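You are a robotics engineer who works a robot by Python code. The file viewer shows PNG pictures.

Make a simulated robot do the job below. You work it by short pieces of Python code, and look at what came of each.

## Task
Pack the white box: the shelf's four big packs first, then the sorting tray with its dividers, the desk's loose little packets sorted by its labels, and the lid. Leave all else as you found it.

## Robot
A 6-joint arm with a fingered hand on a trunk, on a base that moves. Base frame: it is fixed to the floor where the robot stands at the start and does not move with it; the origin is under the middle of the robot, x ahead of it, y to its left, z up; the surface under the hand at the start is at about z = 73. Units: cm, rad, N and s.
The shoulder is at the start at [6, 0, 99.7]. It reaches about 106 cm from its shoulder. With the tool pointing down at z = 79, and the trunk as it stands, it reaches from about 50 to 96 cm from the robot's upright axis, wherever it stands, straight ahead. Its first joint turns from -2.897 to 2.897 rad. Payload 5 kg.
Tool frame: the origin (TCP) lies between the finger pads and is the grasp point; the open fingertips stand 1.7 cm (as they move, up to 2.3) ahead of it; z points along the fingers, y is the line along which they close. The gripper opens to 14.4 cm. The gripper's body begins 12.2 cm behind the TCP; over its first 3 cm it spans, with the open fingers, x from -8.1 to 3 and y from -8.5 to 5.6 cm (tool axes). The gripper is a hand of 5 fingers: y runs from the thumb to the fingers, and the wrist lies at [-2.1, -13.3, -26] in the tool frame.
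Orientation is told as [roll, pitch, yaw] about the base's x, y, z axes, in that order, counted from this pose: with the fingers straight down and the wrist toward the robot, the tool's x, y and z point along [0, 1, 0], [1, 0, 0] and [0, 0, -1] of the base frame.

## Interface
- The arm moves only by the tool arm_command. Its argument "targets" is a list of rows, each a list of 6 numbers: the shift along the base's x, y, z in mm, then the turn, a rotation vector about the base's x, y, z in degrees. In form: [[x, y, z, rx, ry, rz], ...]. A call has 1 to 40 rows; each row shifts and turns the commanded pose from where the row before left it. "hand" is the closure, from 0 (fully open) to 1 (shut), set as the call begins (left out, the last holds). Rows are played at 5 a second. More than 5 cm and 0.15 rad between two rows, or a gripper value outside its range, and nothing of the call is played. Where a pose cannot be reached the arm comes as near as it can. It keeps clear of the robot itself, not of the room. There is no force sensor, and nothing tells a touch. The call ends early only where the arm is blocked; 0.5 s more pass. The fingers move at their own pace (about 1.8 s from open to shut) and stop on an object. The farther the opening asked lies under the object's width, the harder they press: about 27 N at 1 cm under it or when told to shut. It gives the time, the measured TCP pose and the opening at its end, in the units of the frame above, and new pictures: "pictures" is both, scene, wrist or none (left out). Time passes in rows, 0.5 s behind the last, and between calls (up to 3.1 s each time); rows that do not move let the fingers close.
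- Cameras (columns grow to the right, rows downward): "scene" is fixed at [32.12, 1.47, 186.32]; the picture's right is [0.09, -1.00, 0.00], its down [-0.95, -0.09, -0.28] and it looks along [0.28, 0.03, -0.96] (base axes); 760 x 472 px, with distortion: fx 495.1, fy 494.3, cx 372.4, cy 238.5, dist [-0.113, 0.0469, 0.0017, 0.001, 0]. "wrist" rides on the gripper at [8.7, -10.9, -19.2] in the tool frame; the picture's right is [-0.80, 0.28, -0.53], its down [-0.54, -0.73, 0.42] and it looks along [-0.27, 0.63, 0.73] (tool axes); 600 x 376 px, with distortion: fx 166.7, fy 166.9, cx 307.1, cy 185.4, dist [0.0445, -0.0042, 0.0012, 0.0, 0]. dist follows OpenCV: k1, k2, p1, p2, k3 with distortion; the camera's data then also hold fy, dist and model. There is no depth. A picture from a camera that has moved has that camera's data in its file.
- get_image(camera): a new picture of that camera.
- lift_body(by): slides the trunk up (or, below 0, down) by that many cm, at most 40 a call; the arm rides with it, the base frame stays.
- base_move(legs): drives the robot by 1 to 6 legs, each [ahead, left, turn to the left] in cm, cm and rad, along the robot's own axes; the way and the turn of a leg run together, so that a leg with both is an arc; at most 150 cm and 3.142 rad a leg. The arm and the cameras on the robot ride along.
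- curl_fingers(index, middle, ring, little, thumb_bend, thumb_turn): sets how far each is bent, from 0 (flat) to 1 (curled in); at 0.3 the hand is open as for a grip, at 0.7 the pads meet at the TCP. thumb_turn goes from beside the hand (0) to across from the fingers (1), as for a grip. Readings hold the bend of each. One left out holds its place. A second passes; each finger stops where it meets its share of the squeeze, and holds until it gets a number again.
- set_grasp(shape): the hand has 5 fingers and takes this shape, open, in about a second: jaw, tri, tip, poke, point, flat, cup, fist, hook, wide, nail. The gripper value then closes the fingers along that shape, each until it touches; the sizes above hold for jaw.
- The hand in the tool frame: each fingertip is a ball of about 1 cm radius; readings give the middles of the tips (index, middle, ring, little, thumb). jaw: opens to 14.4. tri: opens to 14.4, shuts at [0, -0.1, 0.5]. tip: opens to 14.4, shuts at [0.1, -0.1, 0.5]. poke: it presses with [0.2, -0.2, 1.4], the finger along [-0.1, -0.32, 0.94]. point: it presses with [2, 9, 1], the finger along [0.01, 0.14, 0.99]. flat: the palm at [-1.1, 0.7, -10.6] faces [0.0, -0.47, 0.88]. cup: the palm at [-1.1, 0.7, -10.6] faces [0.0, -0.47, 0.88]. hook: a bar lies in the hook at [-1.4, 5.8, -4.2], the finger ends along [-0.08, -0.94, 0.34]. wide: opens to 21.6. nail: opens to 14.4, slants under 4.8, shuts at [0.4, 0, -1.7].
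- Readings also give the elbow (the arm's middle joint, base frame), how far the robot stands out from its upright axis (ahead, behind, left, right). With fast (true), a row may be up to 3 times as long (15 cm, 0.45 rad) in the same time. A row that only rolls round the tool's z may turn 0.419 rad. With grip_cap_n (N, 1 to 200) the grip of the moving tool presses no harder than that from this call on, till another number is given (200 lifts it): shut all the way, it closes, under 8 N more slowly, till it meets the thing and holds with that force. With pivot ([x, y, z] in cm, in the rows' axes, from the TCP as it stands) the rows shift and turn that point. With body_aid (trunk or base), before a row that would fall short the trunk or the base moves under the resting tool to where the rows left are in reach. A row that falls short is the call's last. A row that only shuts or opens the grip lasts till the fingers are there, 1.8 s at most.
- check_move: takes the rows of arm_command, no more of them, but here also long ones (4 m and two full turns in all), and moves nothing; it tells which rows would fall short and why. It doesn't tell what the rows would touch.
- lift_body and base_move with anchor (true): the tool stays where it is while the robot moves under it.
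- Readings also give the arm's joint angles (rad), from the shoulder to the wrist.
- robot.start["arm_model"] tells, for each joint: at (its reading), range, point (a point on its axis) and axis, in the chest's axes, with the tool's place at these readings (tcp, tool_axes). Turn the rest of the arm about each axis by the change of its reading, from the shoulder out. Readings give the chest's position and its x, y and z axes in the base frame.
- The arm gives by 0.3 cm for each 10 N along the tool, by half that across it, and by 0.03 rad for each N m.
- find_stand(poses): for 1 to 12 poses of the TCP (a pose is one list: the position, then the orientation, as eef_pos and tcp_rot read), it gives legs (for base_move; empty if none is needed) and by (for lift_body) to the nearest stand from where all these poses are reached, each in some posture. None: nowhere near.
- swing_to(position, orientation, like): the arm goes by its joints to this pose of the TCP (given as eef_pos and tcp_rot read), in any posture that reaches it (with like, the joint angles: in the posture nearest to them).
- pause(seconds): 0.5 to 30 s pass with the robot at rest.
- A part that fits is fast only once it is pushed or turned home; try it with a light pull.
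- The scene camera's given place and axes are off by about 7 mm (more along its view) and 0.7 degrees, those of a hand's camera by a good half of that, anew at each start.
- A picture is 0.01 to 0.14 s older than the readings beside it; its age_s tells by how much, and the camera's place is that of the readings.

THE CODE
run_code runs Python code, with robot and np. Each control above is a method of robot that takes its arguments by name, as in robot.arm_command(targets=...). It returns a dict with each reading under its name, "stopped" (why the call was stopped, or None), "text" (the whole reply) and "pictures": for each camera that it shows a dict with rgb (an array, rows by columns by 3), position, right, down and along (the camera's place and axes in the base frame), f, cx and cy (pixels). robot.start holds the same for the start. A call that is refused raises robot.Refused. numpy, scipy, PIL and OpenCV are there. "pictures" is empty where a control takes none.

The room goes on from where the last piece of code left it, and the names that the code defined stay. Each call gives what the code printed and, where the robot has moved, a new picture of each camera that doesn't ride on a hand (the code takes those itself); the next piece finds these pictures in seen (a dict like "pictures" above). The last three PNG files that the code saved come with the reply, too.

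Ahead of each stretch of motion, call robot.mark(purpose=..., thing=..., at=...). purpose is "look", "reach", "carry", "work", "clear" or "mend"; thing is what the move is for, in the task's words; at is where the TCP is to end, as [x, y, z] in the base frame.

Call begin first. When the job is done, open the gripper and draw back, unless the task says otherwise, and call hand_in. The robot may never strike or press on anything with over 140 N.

Request:
begin()

```text
The code runs in /workdir/runs/start0.
clock: 0.0
eef_pos: [43.06, -28.44, 95.25]
tcp_rot: [0.001, 0.0, 0.0]
opening: 14.38
shape: jaw
bend: [0.3, 0.3, 0.3, 0.3, 0.3, 0.97]
fingertips: [[0.94, 8.05, 0.49], [-1.6, 8.19, 0.61], [-3.96, 8.32, 0.0], [-6.18, 8.0, -2.62], [0.08, -8.31, 0.32]]
joint angles: [0.911, -0.115, 0.0, 2.129, 0.443, 0.969, -1.574]
elbow: [5.91, 0.08, 135.34]
trunk travel left (down, up): [-40.6, 18.4]
robot x, y, heading: [-0.07, 0.1, 0.003]
stands out: [53.8, 31.9, 31.9, 37.2]
chest position: [0.02, -0.05, 99.64]
chest axes: [[1.0, 0.0, -0.0003], [0.0, 1.0, 0.0003], [0.0003, -0.0003, 1.0]]
at 0 s; pictures: scene
```

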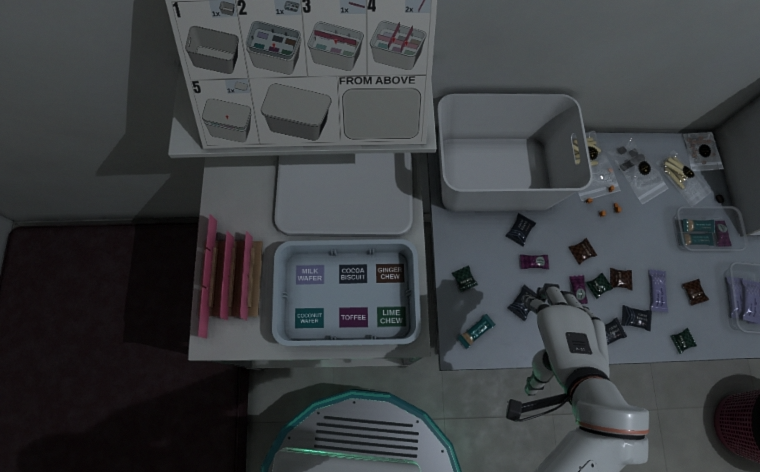

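```python
import numpy as np, cv2
from PIL import Image
s=robot.start
for k,v in s.items():
    if k!='pictures': print(k, v)
for k,p in s['pictures'].items():
    print(k,{a:b for a,b in p.items() if a!='rgb'})
im=s['pictures']['scene']['rgb']
def save(im,name,crop=None,sc=2,gamma=0.7):
    if crop: im=im[crop[1]:crop[3],crop[0]:crop[2]]
    im=cv2.resize(im,None,fx=sc,fy=sc,interpolation=cv2.INTER_CUBIC)
    im=(255*(im/255.)**gamma).astype(np.uint8)
    Image.fromarray(im).save(name)
save(im,'a.png',None,2)
save(im,'b.png',(160,0,450,160),5)
w=robot.get_image(camera='wrist')
print(w.keys())
save(w['pictures']['wrist']['rgb'],'c.png',None,2)
```

```text
stopped None
text clock: 0.0
eef_pos: [43.06, -28.44, 95.25]
tcp_rot: [0.001, 0.0, 0.0]
opening: 14.38
shape: jaw
bend: [0.3, 0.3, 0.3, 0.3, 0.3, 0.97]
fingertips: [[0.94, 8.05, 0.49], [-1.6, 8.19, 0.61], [-3.96, 8.32, 0.0], [-6.18, 8.0, -2.62], [0.08, -8.31, 0.32]]
joint angles: [0.911, -0.115, 0.0, 2.129, 0.443, 0.969, -1.574]
elbow: [5.91, 0.08, 135.34]
trunk travel left (down, up): [-40.6, 18.4]
robot x, y, heading: [-0.07, 0.1, 0.003]
stands out: [53.8, 31.9, 31.9, 37.2]
chest position: [0.02, -0.05, 99.64]
chest axes: [[1.0, 0.0, -0.0003], [0.0, 1.0, 0.0003], [0.0003, -0.0003, 1.0]]
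clock 0.0
eef_pos [43.06, -28.44, 95.25]
tcp_rot [0.001, 0.0, 0.0]
opening 14.38
shape jaw
bend [0.3, 0.3, 0.3, 0.3, 0.3, 0.97]
fingertips [[0.94, 8.05, 0.49], [-1.6, 8.19, 0.61], [-3.96, 8.32, 0.0], [-6.18, 8.0, -2.62], [0.08, -8.31, 0.32]]
joint angles [0.911, -0.115, 0.0, 2.129, 0.443, 0.969, -1.574]
elbow [5.91, 0.08, 135.34]
trunk travel left (down, up) [-40.6, 18.4]
robot x, y, heading [-0.07, 0.1, 0.003]
stands out [53.8, 31.9, 31.9, 37.2]
chest position [0.02, -0.05, 99.64]
chest axes [[1.0, 0.0, -0.0003], [0.0, 1.0, 0.0003], [0.0003, -0.0003, 1.0]]
arm_model {'at': [0.91071, -0.11589, 0.0, 2.12895, 0.44331, 0.96779, -1.57429], 'range': [[-2.86234, 2.86234], [-1.46608, 2.05949], [0.0, 0.0], [0.03491, 2.56563], [-2.86234, 2.86234], [-2.86234, 2.86234], [-3.00197, 3.00197]], 'point': [[5.98, 0.02, -17.14], [5.97, 0.03, 0.03], [5.22, 1.0, 10.57], [5.84, 0.2, 35.61], [14.14, -10.5, 33.54], [29.61, -30.42, 21.61], [33.82, -30.42, 16.02]], 'axis': [[0.0003, -0.0003, -1.0], [0.7899, 0.6132, 0.0001], [0.0, 0.0, 0.0], [0.7899, 0.6132, 0.0001], [0.5543, -0.714, -0.4277], [0.9925, -0.0029, 0.1219], [0.602, -0.0003, -0.7985]], 'slides': [False, False, False, False, False, False, False], 'tcp': [42.95, -28.3, -4.41], 'tool_axes': [[0.0, 1.0, -0.0004], [1.0, 0.0, 0.0002], [0.0002, -0.0004, -1.0]]}
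scene {'position': array([ 32.12,   1.47, 186.32]), 'right': array([ 0.0902, -0.9959,  0.    ]), 'down': array([-0.9548, -0.0865, -0.2845]), 'along': array([ 0.2833,  0.0257, -0.9587]), 'f': 495.1, 'cx': 372.4, 'cy': 238.5, 'fy': 494.3, 'dist': array([-0.113 ,  0.0469,  0.0017,  0.001 ,  0.    ]), 'model': 'radial', 'age_s': 0.05}
wrist {'position': array([ 32.09, -19.62, 114.46]), 'right': array([ 0.2845, -0.7959,  0.5344]), 'down': array([-0.7262, -0.5428, -0.4219]), 'along': array([ 0.6259, -0.2681, -0.7324]), 'f': 166.7, 'cx': 307.1, 'cy': 185.4, 'fy': 166.9, 'dist': array([ 0.0445, -0.0042,  0.0012,  0.    ,  0.    ]), 'model': 'radial', 'age_s': 0.023}
dict_keys(['stopped', 'text', 'taken', 'pictures'])
at 0 s; pictures: a.png, b.png, c.png
```

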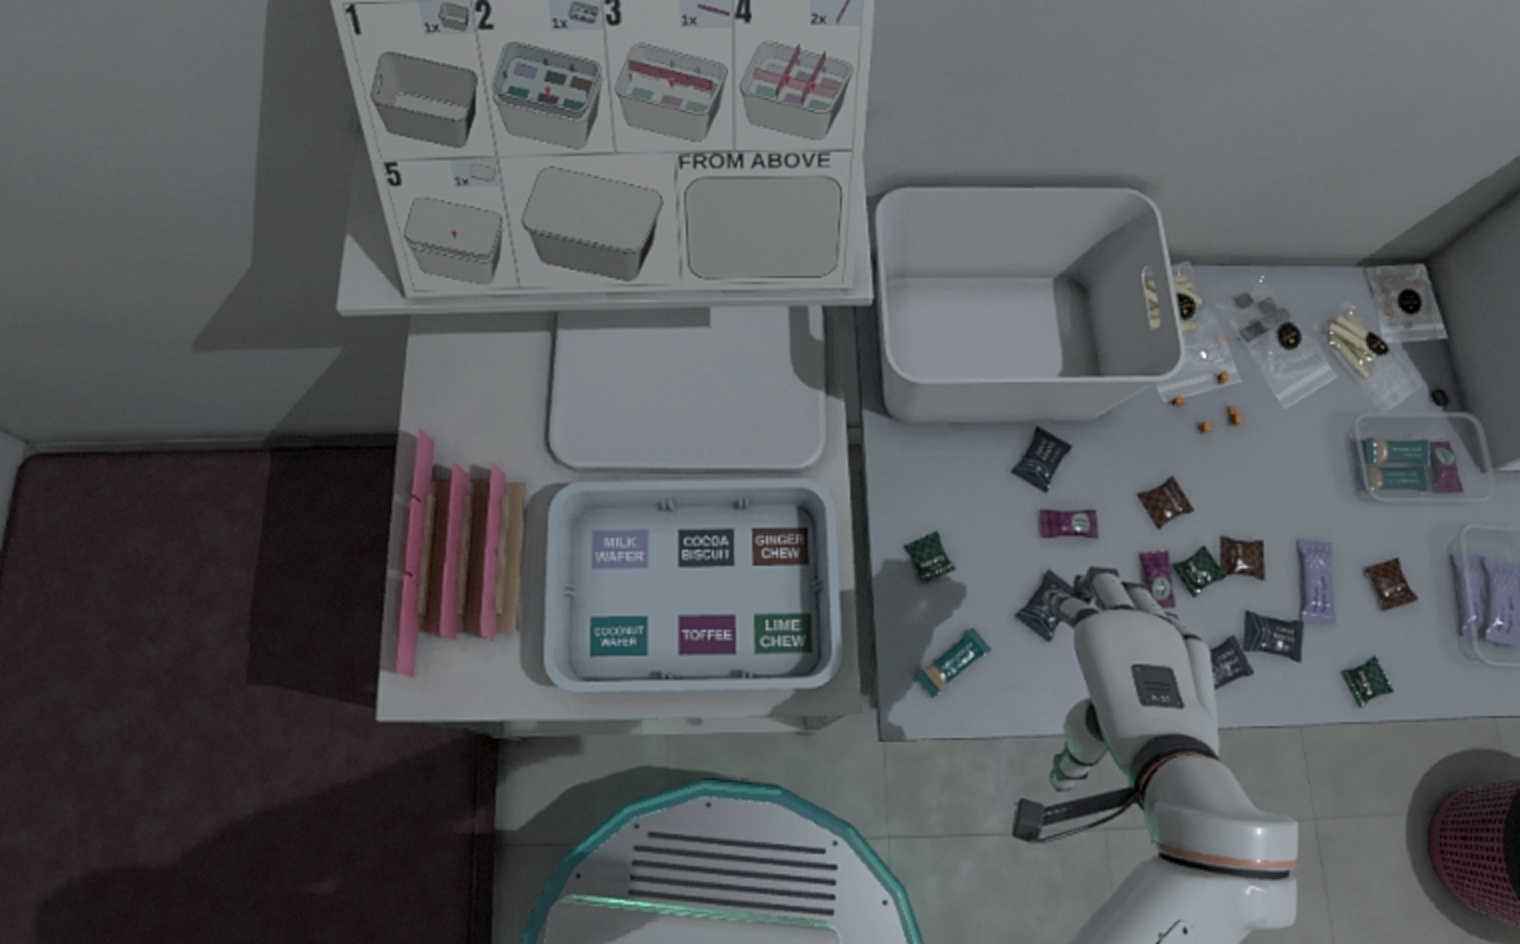

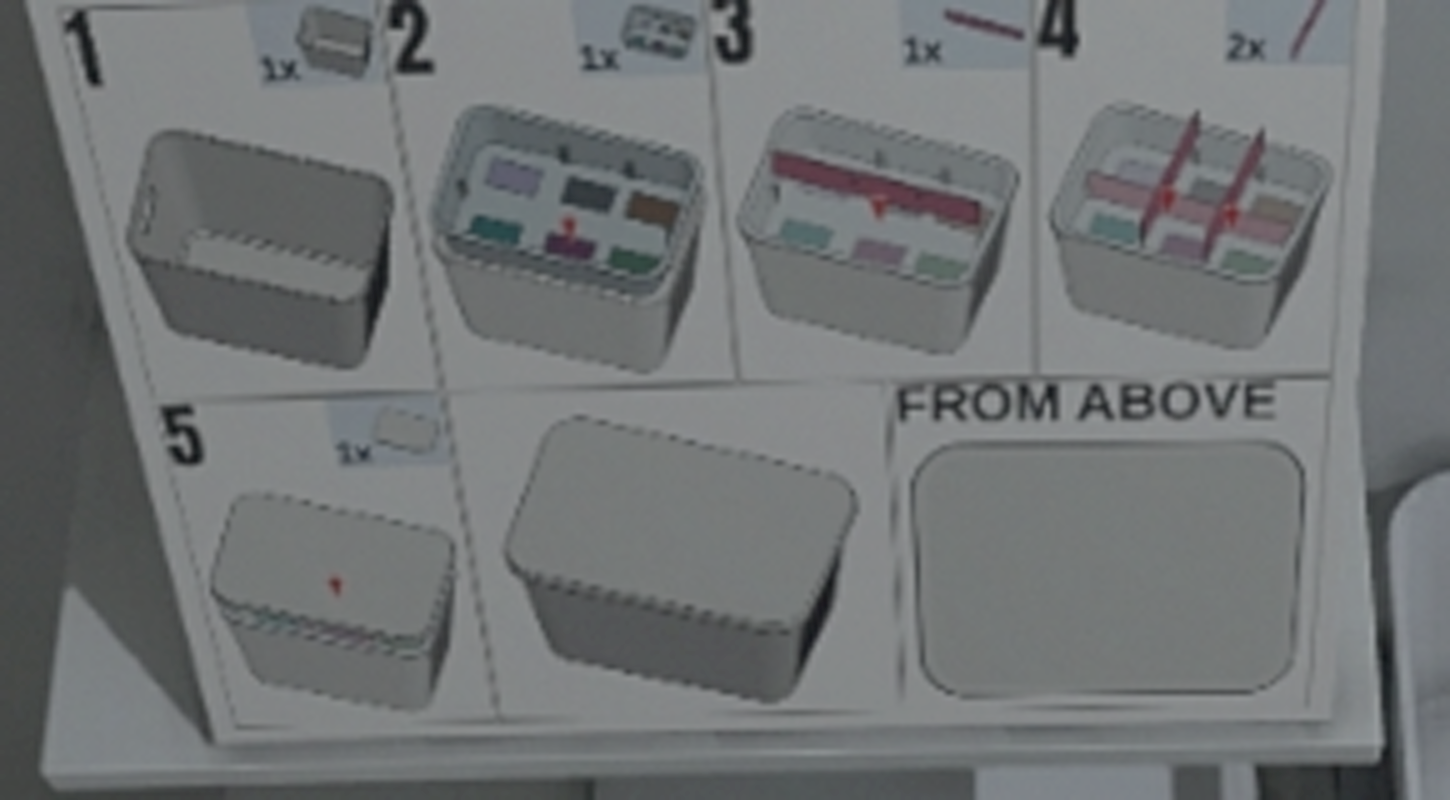

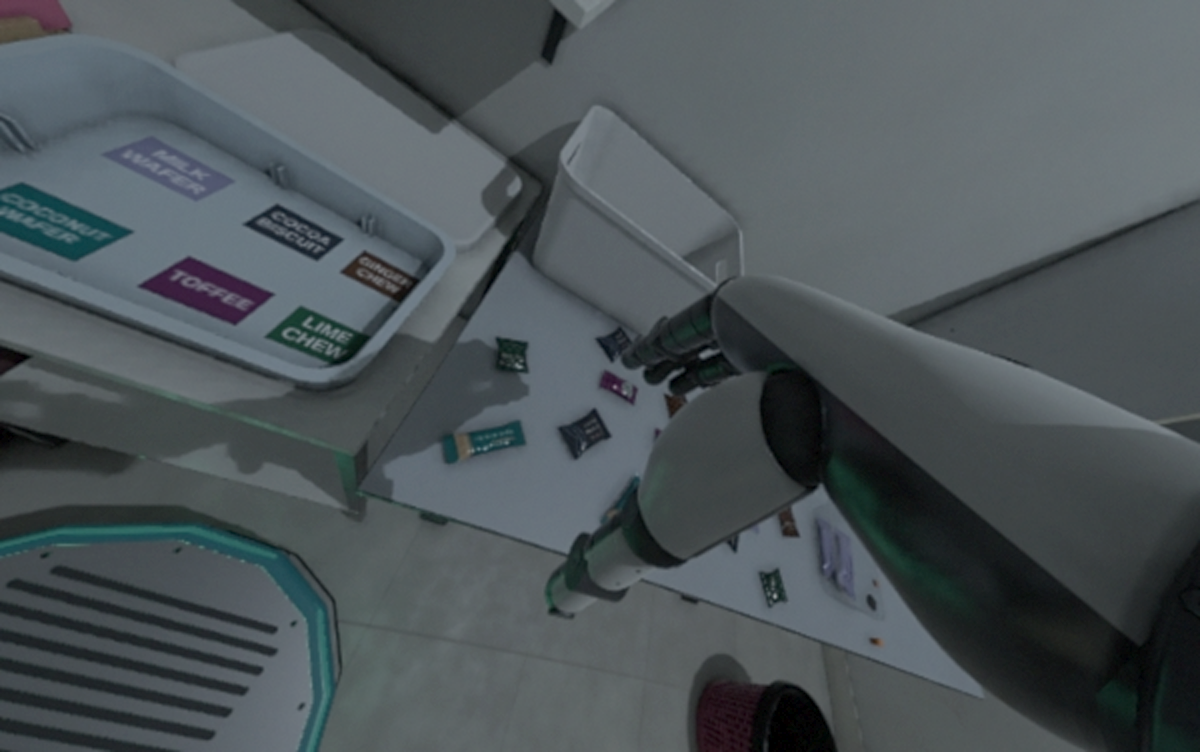

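```python
from scipy.spatial.transform import Rotation as Rot
def K(p): return np.array([[p['f'],0,p['cx']],[0,p['fy'],p['cy']],[0,0,1.]])
def Rm(p): return np.array([p['right'],p['down'],p['along']])
def ray(p,u,v):
    x=cv2.undistortPointsIter(np.array([[[u,v]]],float),K(p),np.array(p['dist'],float),None,None,(3,100,1e-9))[0,0]
    d=Rm(p).T@np.array([x[0],x[1],1.]); return np.array(p['position'],float),d/np.linalg.norm(d)
def onz(p,u,v,z):
    o,d=ray(p,u,v); return o+d*(z-o[2])/d[2]
def onplane(p,u,v,n,c):
    o,d=ray(p,u,v); n=np.array(n,float); return o+d*(c-n@o)/(n@d)
def proj(p,X):
    X=np.atleast_2d(np.array(X,float)); Y=(X-p['position'])@Rm(p).T
    r,_=cv2.projectPoints(Y,np.zeros(3),np.zeros(3),K(p),np.array(p['dist'],float)); return r[:,0].squeeze()
def tri(*obs):
    A=np.zeros((3,3));b=np.zeros(3);rs=[]
    for p,u,v in obs:
        o,d=ray(p,u,v);M=np.eye(3)-np.outer(d,d);A+=M;b+=M@o;rs.append((o,M))
    X=np.linalg.solve(A,b); return X.round(2),[round(float(np.linalg.norm(M@(X-o))),2) for o,M in rs]
np.set_printoptions(suppress=True,precision=2,linewidth=150)
S0=s['pictures']['scene'];W0=w['pictures']['wrist']
prs={'lime':((929,557),(511,355)),'cocoa':((1045,605),(585,433)),'toffee':((1068,523),(618,387)),'coco':((953,662),(484,442)),'deskcorner':((879,740),(360,491)),
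'toffeelabel':((707,634),(207,290)),'milk':((620,548),(170,168)),'cocoalbl':((706,547),(294,231)),'shelfcorner':((860,712),(357,455)),'lime3':((1366,681),(772,587))}
for k,(a,b) in prs.items(): print(k,tri((S0,a[0]/2,a[1]/2),(W0,b[0]/2,b[1]/2)))
save(im,'a.png',(170,140,450,390),5)
save(im,'b.png',(420,80,760,390),4)
save(W0['rgb'],'c.png',(0,0,300,280),4,0.5)
```

```text
lime (array([ 58.02, -18.6 ,  73.95]), [0.99, 0.99])
cocoa (array([ 52.42, -31.54,  77.09]), [1.09, 1.09])
toffee (array([ 62.4 , -34.19,  76.3 ]), [0.89, 0.89])
coco (array([ 46.27, -21.89,  72.89]), [0.86, 0.86])
deskcorner (array([ 37.46, -14.33,  66.1 ]), [0.8, 0.8])
toffeelabel (array([47.22,  6.94, 72.06]), [0.59, 0.59])
milk (array([56.31, 18.08, 72.53]), [0.63, 0.63])
cocoalbl (array([57.37,  7.86, 72.72]), [0.75, 0.75])
shelfcorner (array([ 40.38, -11.79,  67.15]), [0.73, 0.73])
lime3 (array([ 46.68, -66.95,  78.  ]), [0.07, 0.07])
at 0 s; pictures: a.png, b.png, c.png
```

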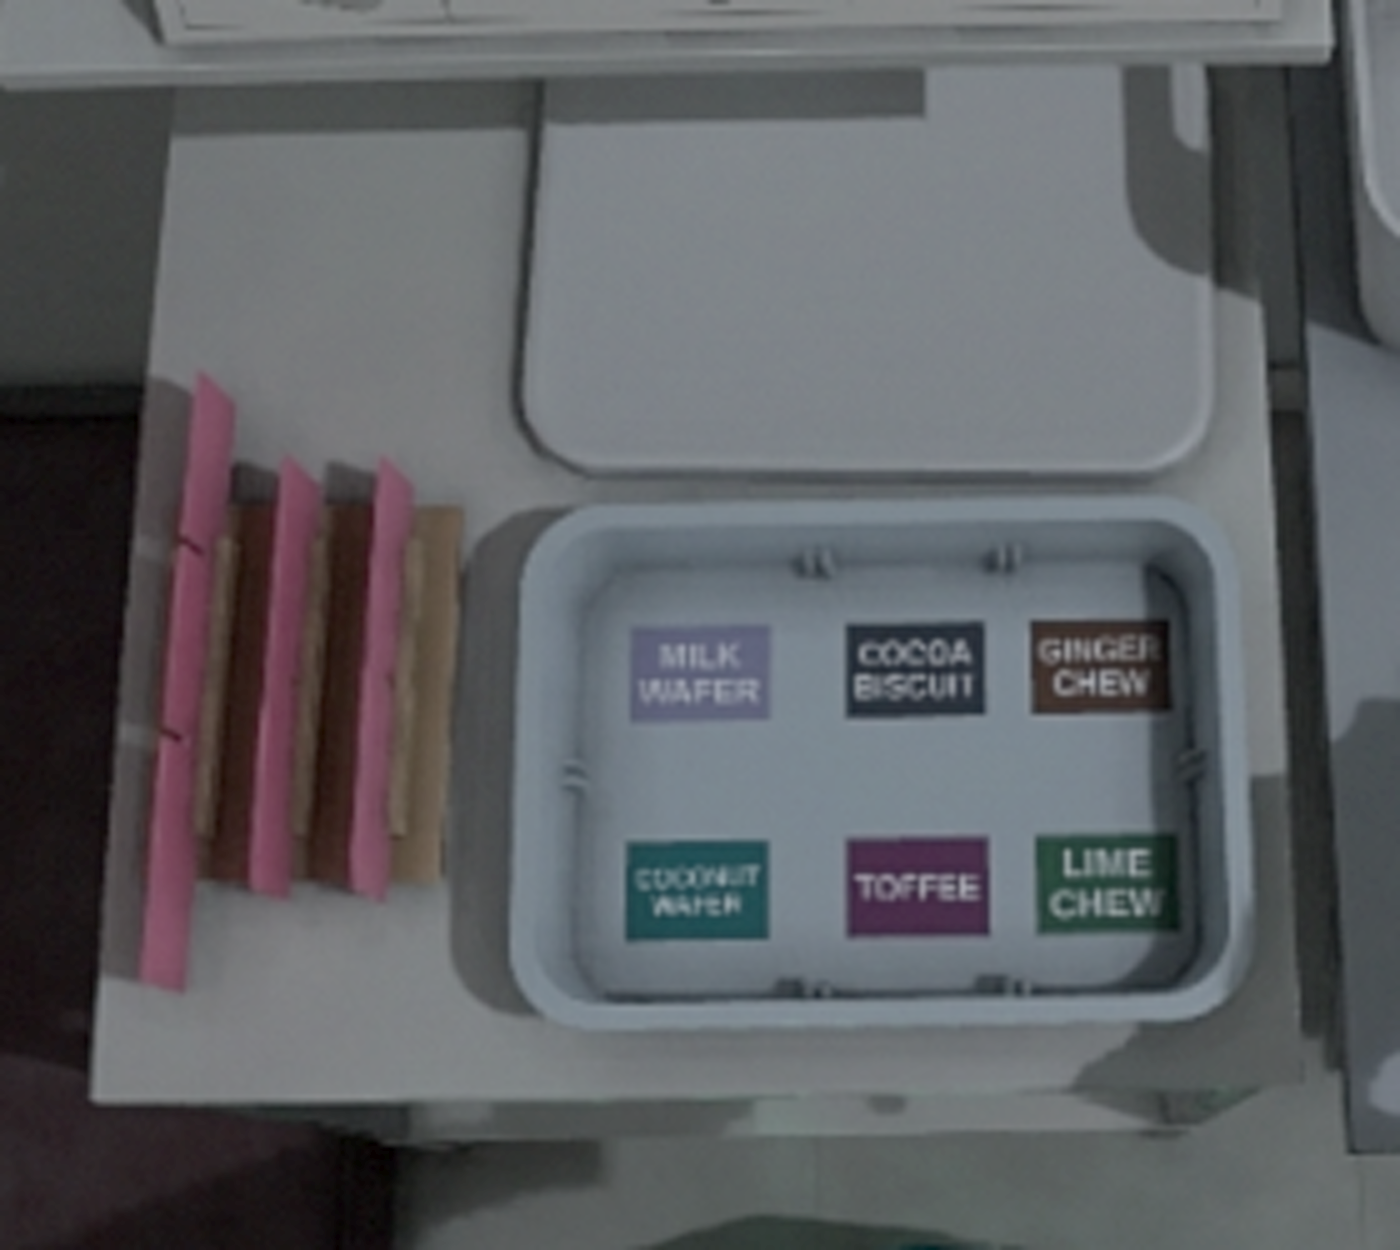

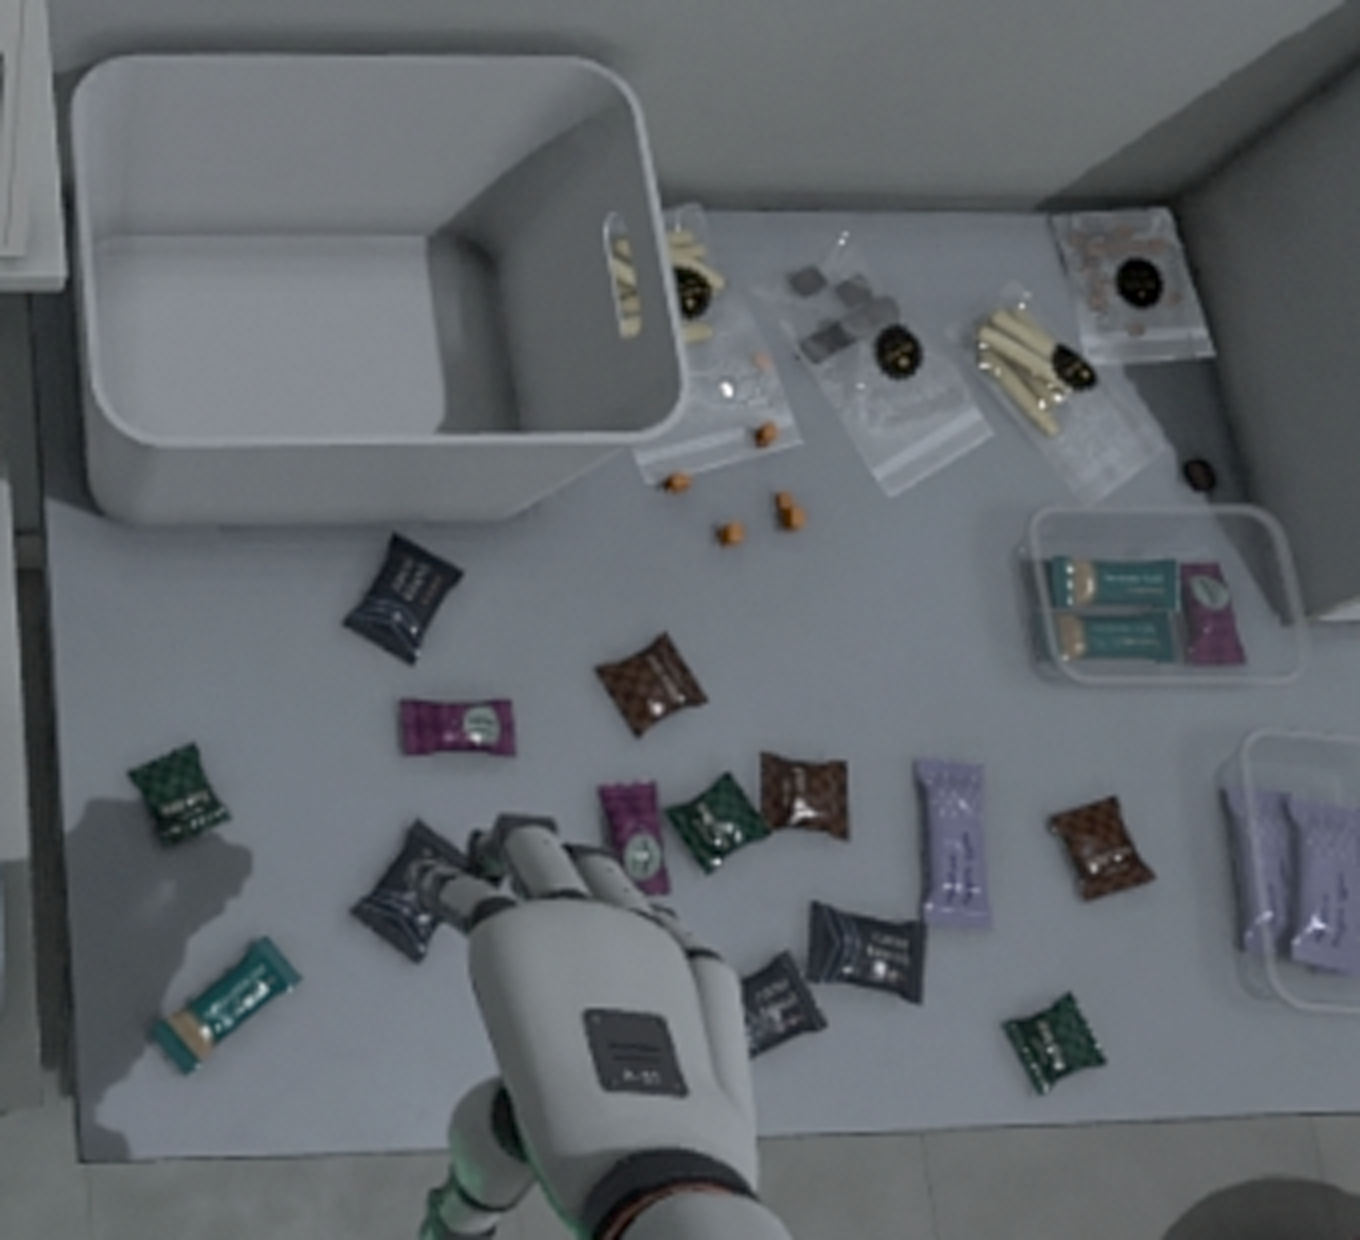

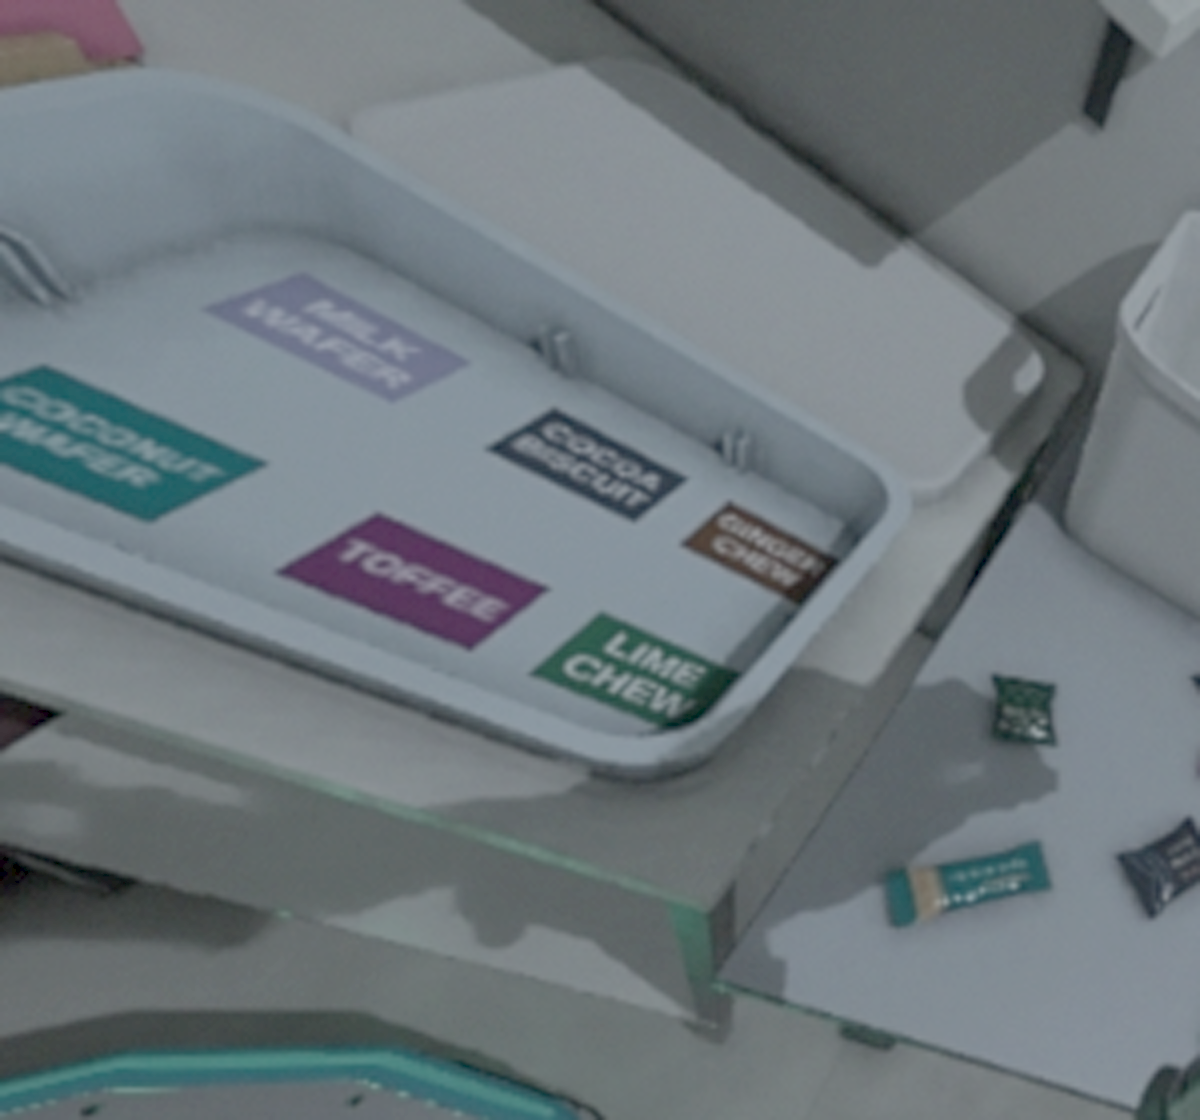

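```python
def topview(p,z,xr,yr,res=10,name='a.png',gamma=0.7,grid=5):
    xs=np.arange(xr[1],xr[0],-1/res); ys=np.arange(yr[1],yr[0],-1/res)
    X,Y=np.meshgrid(xs,ys,indexing='ij')
    P=np.stack([X,Y,np.full_like(X,z)],-1).reshape(-1,3)
    Q=(P-p['position'])@Rm(p).T
    x=Q[:,0]/Q[:,2];y=Q[:,1]/Q[:,2];k1,k2,p1,p2,k3=p['dist'];r2=x*x+y*y
    rad=1+k1*r2+k2*r2**2+k3*r2**3
    u=p['f']*(x*rad+2*p1*x*y+p2*(r2+2*x*x))+p['cx'];v=p['fy']*(y*rad+p1*(r2+2*y*y)+2*p2*x*y)+p['cy']
    bad=(Q[:,2]<=0)|(r2>7);u[bad]=-1;v[bad]=-1
    out=cv2.remap(p['rgb'],u.reshape(X.shape).astype(np.float32),v.reshape(X.shape).astype(np.float32),cv2.INTER_CUBIC)
    out=(255*(out/255.)**gamma).astype(np.uint8).copy()
    if grid:
        ov=out.copy()
        for gx in np.arange(np.ceil(xr[0]/grid)*grid,xr[1],grid):
            r=int(round((xr[1]-gx)*res));cv2.line(ov,(0,r),(out.shape[1],r),(255,255,0),1);cv2.putText(out,'%g'%gx,(2,r-2),0,0.45,(255,255,0),1);cv2.putText(ov,'%g'%gx,(2,r-2),0,0.45,(255,255,0),1)
        for gy in np.arange(np.ceil(yr[0]/grid)*grid,yr[1],grid):
            c=int(round((yr[1]-gy)*res));cv2.line(ov,(c,0),(c,out.shape[0]),(255,255,0),1);cv2.putText(out,'%g'%gy,(c+2,12),0,0.45,(255,255,0),1);cv2.putText(ov,'%g'%gy,(c+2,12),0,0.45,(255,255,0),1)
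        out=cv2.addWeighted(out,0.75,ov,0.25,0)
    if name: Image.fromarray(out).save(name)
    return out
topview(S0,73,(20,120),(-100,60),9,'a.png',grid=10)
topview(W0,73,(0,120),(-150,60),7,'b.png',grid=10)
save(W0['rgb'],'c.png',(300,0,600,376),4,0.5)
```

```text
at 0 s; pictures: a.png, b.png, c.png
```

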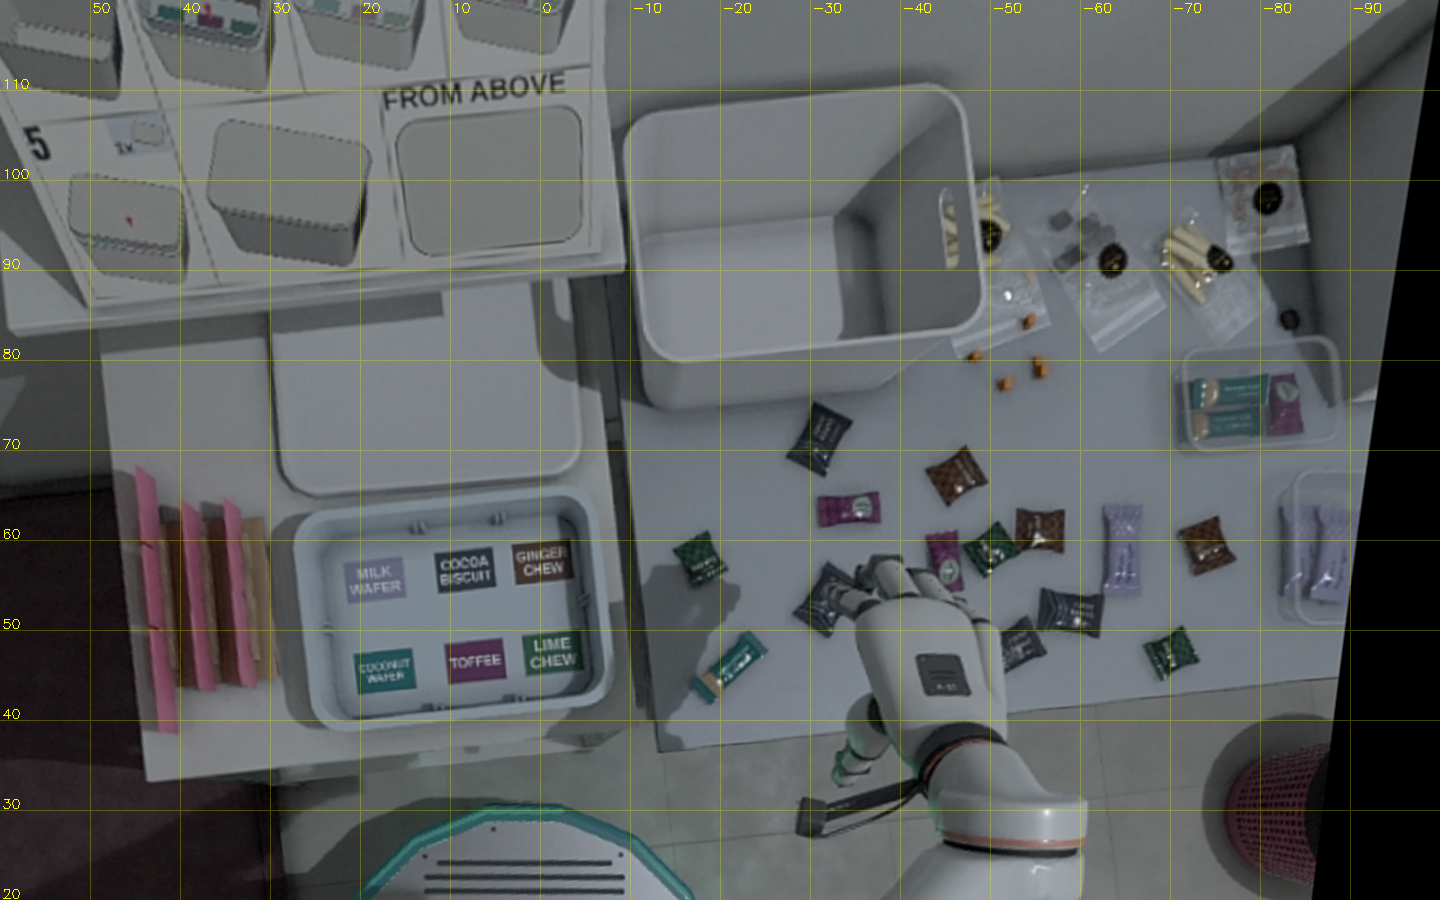

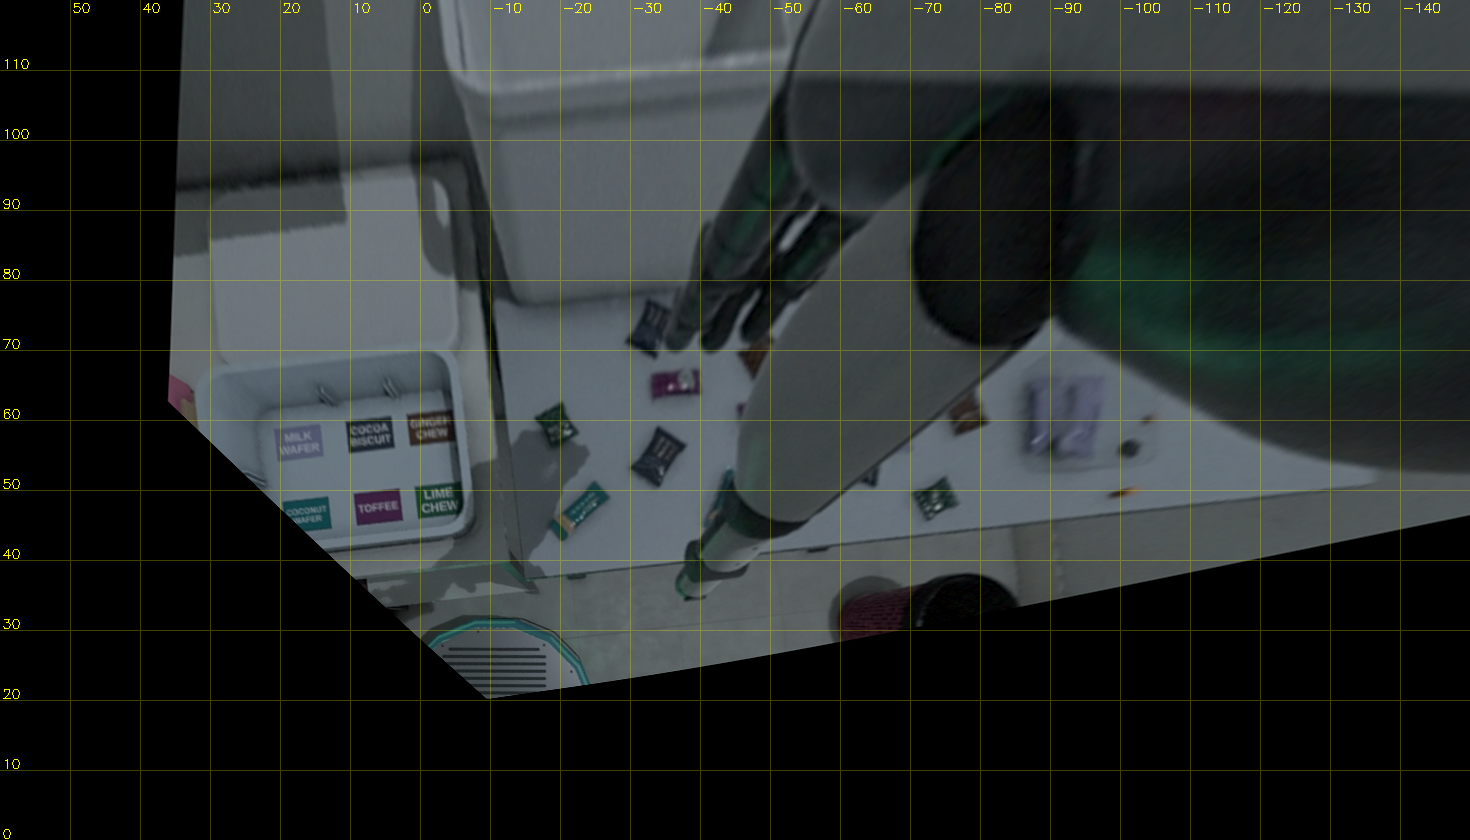

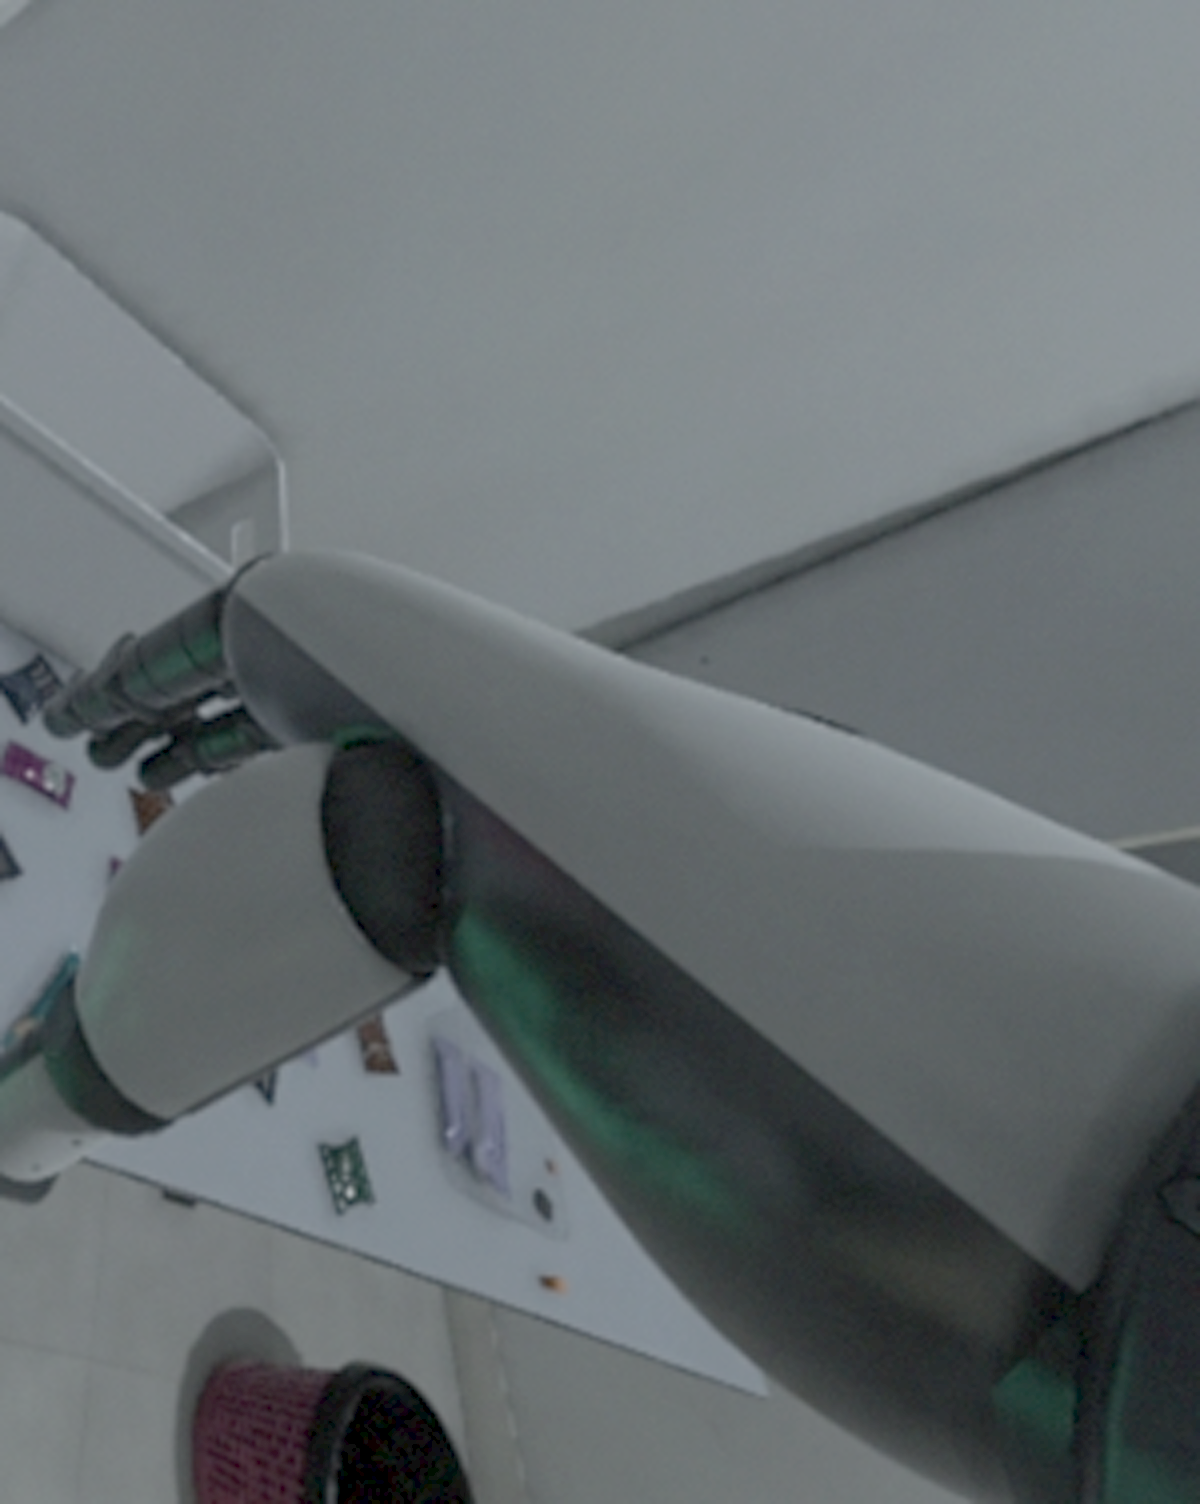

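```python
robot.mark(purpose='reach',thing="the shelf's big packs",at=[49,-84,95])
r=robot.base_move(legs=[[0,-60,0.096]])
print(r['text'])
S1=r['pictures']['scene'];print({a:b for a,b in S1.items() if a!='rgb'})
W1=robot.get_image(camera='wrist')['pictures']['wrist']
save(S1['rgb'],'a.png');save(W1['rgb'],'b.png')
```

```text
clock: 3.5
eef_pos: [47.83, -85.02, 95.17]
tcp_rot: [0.002, 0.002, 0.085]
opening: 14.38
shape: jaw
bend: [0.3, 0.3, 0.3, 0.3, 0.3, 0.97]
fingertips: [[0.94, 8.05, 0.49], [-1.6, 8.19, 0.61], [-3.96, 8.32, 0.0], [-6.18, 8.0, -2.62], [0.08, -8.31, 0.32]]
joint angles: [0.911, -0.115, 0.0, 2.128, 0.443, 0.969, -1.574]
elbow: [8.54, -59.73, 135.2]
trunk travel left (down, up): [-40.6, 18.4]
robot x, y, heading: [2.32, -60.57, 0.086]
stands out: [53.8, 31.9, 31.9, 37.2]
chest position: [2.7, -60.48, 99.59]
chest axes: [[0.9963, 0.0855, -0.0003], [-0.0855, 0.9963, 0.0001], [0.0003, 0.0, 1.0]]
{'position': array([ 32.12,   1.47, 186.32]), 'right': array([ 0.09, -1.  ,  0.  ]), 'down': array([-0.95, -0.09, -0.28]), 'along': array([ 0.28,  0.03, -0.96]), 'f': 495.1, 'cx': 372.4, 'cy': 238.5, 'fy': 494.3, 'dist': array([-0.11,  0.05,  0.  ,  0.  ,  0.  ]), 'model': 'radial', 'age_s': 0.051}
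at 3 s; pictures: scene, a.png, b.png
```

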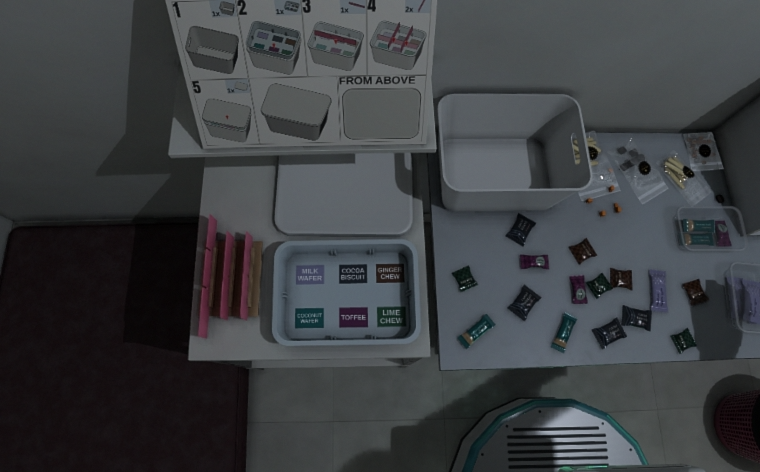

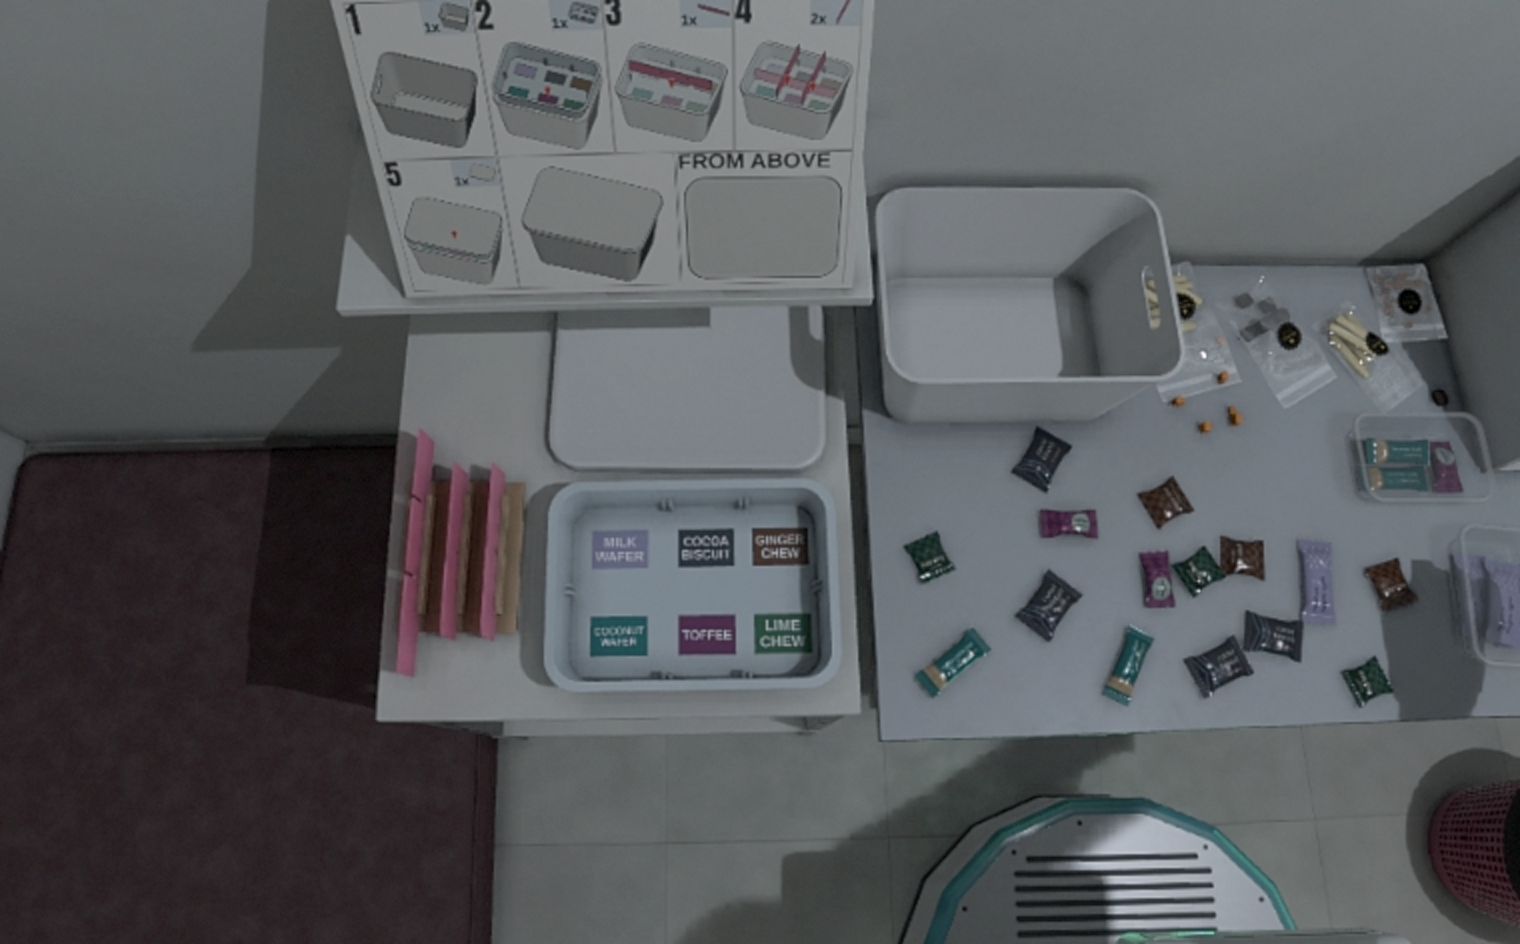

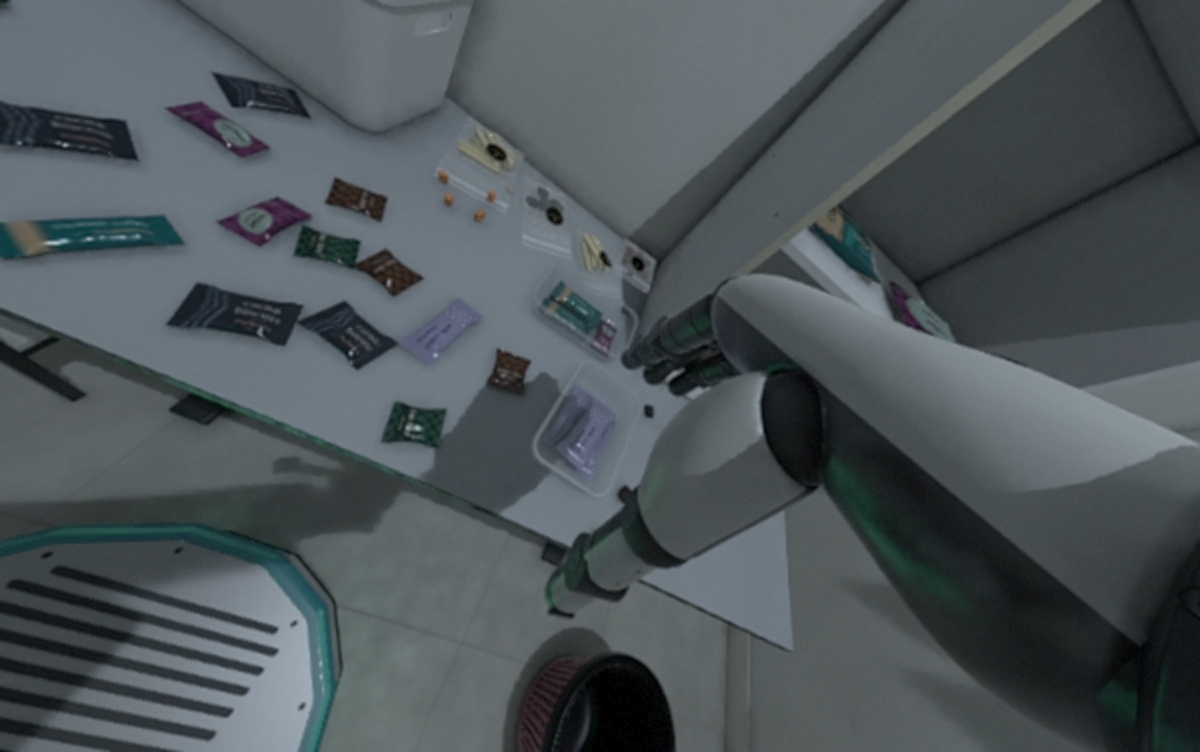

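```python
print({a:b for a,b in W1.items() if a!='rgb'})
save(W1['rgb'],'a.png',(300,0,600,260),5,0.5)
def virt(p,look,f=500,size=(1200,900),name='a.png',gamma=0.6,up=(0,0,1)):
    z=np.array(look,float)-p['position'];z/=np.linalg.norm(z);x=np.cross(z,up);x/=np.linalg.norm(x);y=np.cross(z,x)
    U,V=np.meshgrid(np.arange(size[0])-size[0]/2,np.arange(size[1])-size[1]/2)
    D=U[...,None]/f*x+V[...,None]/f*y+z
    Q=D.reshape(-1,3)@Rm(p).T
    xx=Q[:,0]/Q[:,2];yy=Q[:,1]/Q[:,2];k1,k2,p1,p2,k3=p['dist'];r2=xx*xx+yy*yy
    rad=1+k1*r2+k2*r2**2+k3*r2**3
    u=p['f']*(xx*rad+2*p1*xx*yy+p2*(r2+2*xx*xx))+p['cx'];v=p['fy']*(yy*rad+p1*(r2+2*yy*yy)+2*p2*xx*yy)+p['cy']
    bad=(Q[:,2]<=0)|(r2>7);u[bad]=-1;v[bad]=-1
    out=cv2.remap(p['rgb'],u.reshape(U.shape).astype(np.float32),v.reshape(U.shape).astype(np.float32),cv2.INTER_CUBIC)
    raw=out
    out=(255*(out/255.)**gamma).astype(np.uint8)
    if name: Image.fromarray(out).save(name)
    return dict(rgb=raw,position=np.array(p['position']),right=x,down=y,along=z,f=f,fy=f,cx=size[0]/2,cy=size[1]/2,dist=np.zeros(5))
V1=virt(W1,(80,-100,100),500,name='b.png')
topview(W1,73,(20,120),(-150,-20),10,'c.png',grid=10);
```

```text
{'position': array([ 36.28, -77.43, 114.32]), 'right': array([ 0.35, -0.77,  0.53]), 'down': array([-0.68, -0.6 , -0.42]), 'along': array([ 0.65, -0.21, -0.73]), 'f': 166.7, 'cx': 307.1, 'cy': 185.4, 'fy': 166.9, 'dist': array([ 0.04, -0.  ,  0.  ,  0.  ,  0.  ]), 'model': 'radial', 'age_s': 0.024}
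at 3 s; pictures: a.png, b.png, c.png
```

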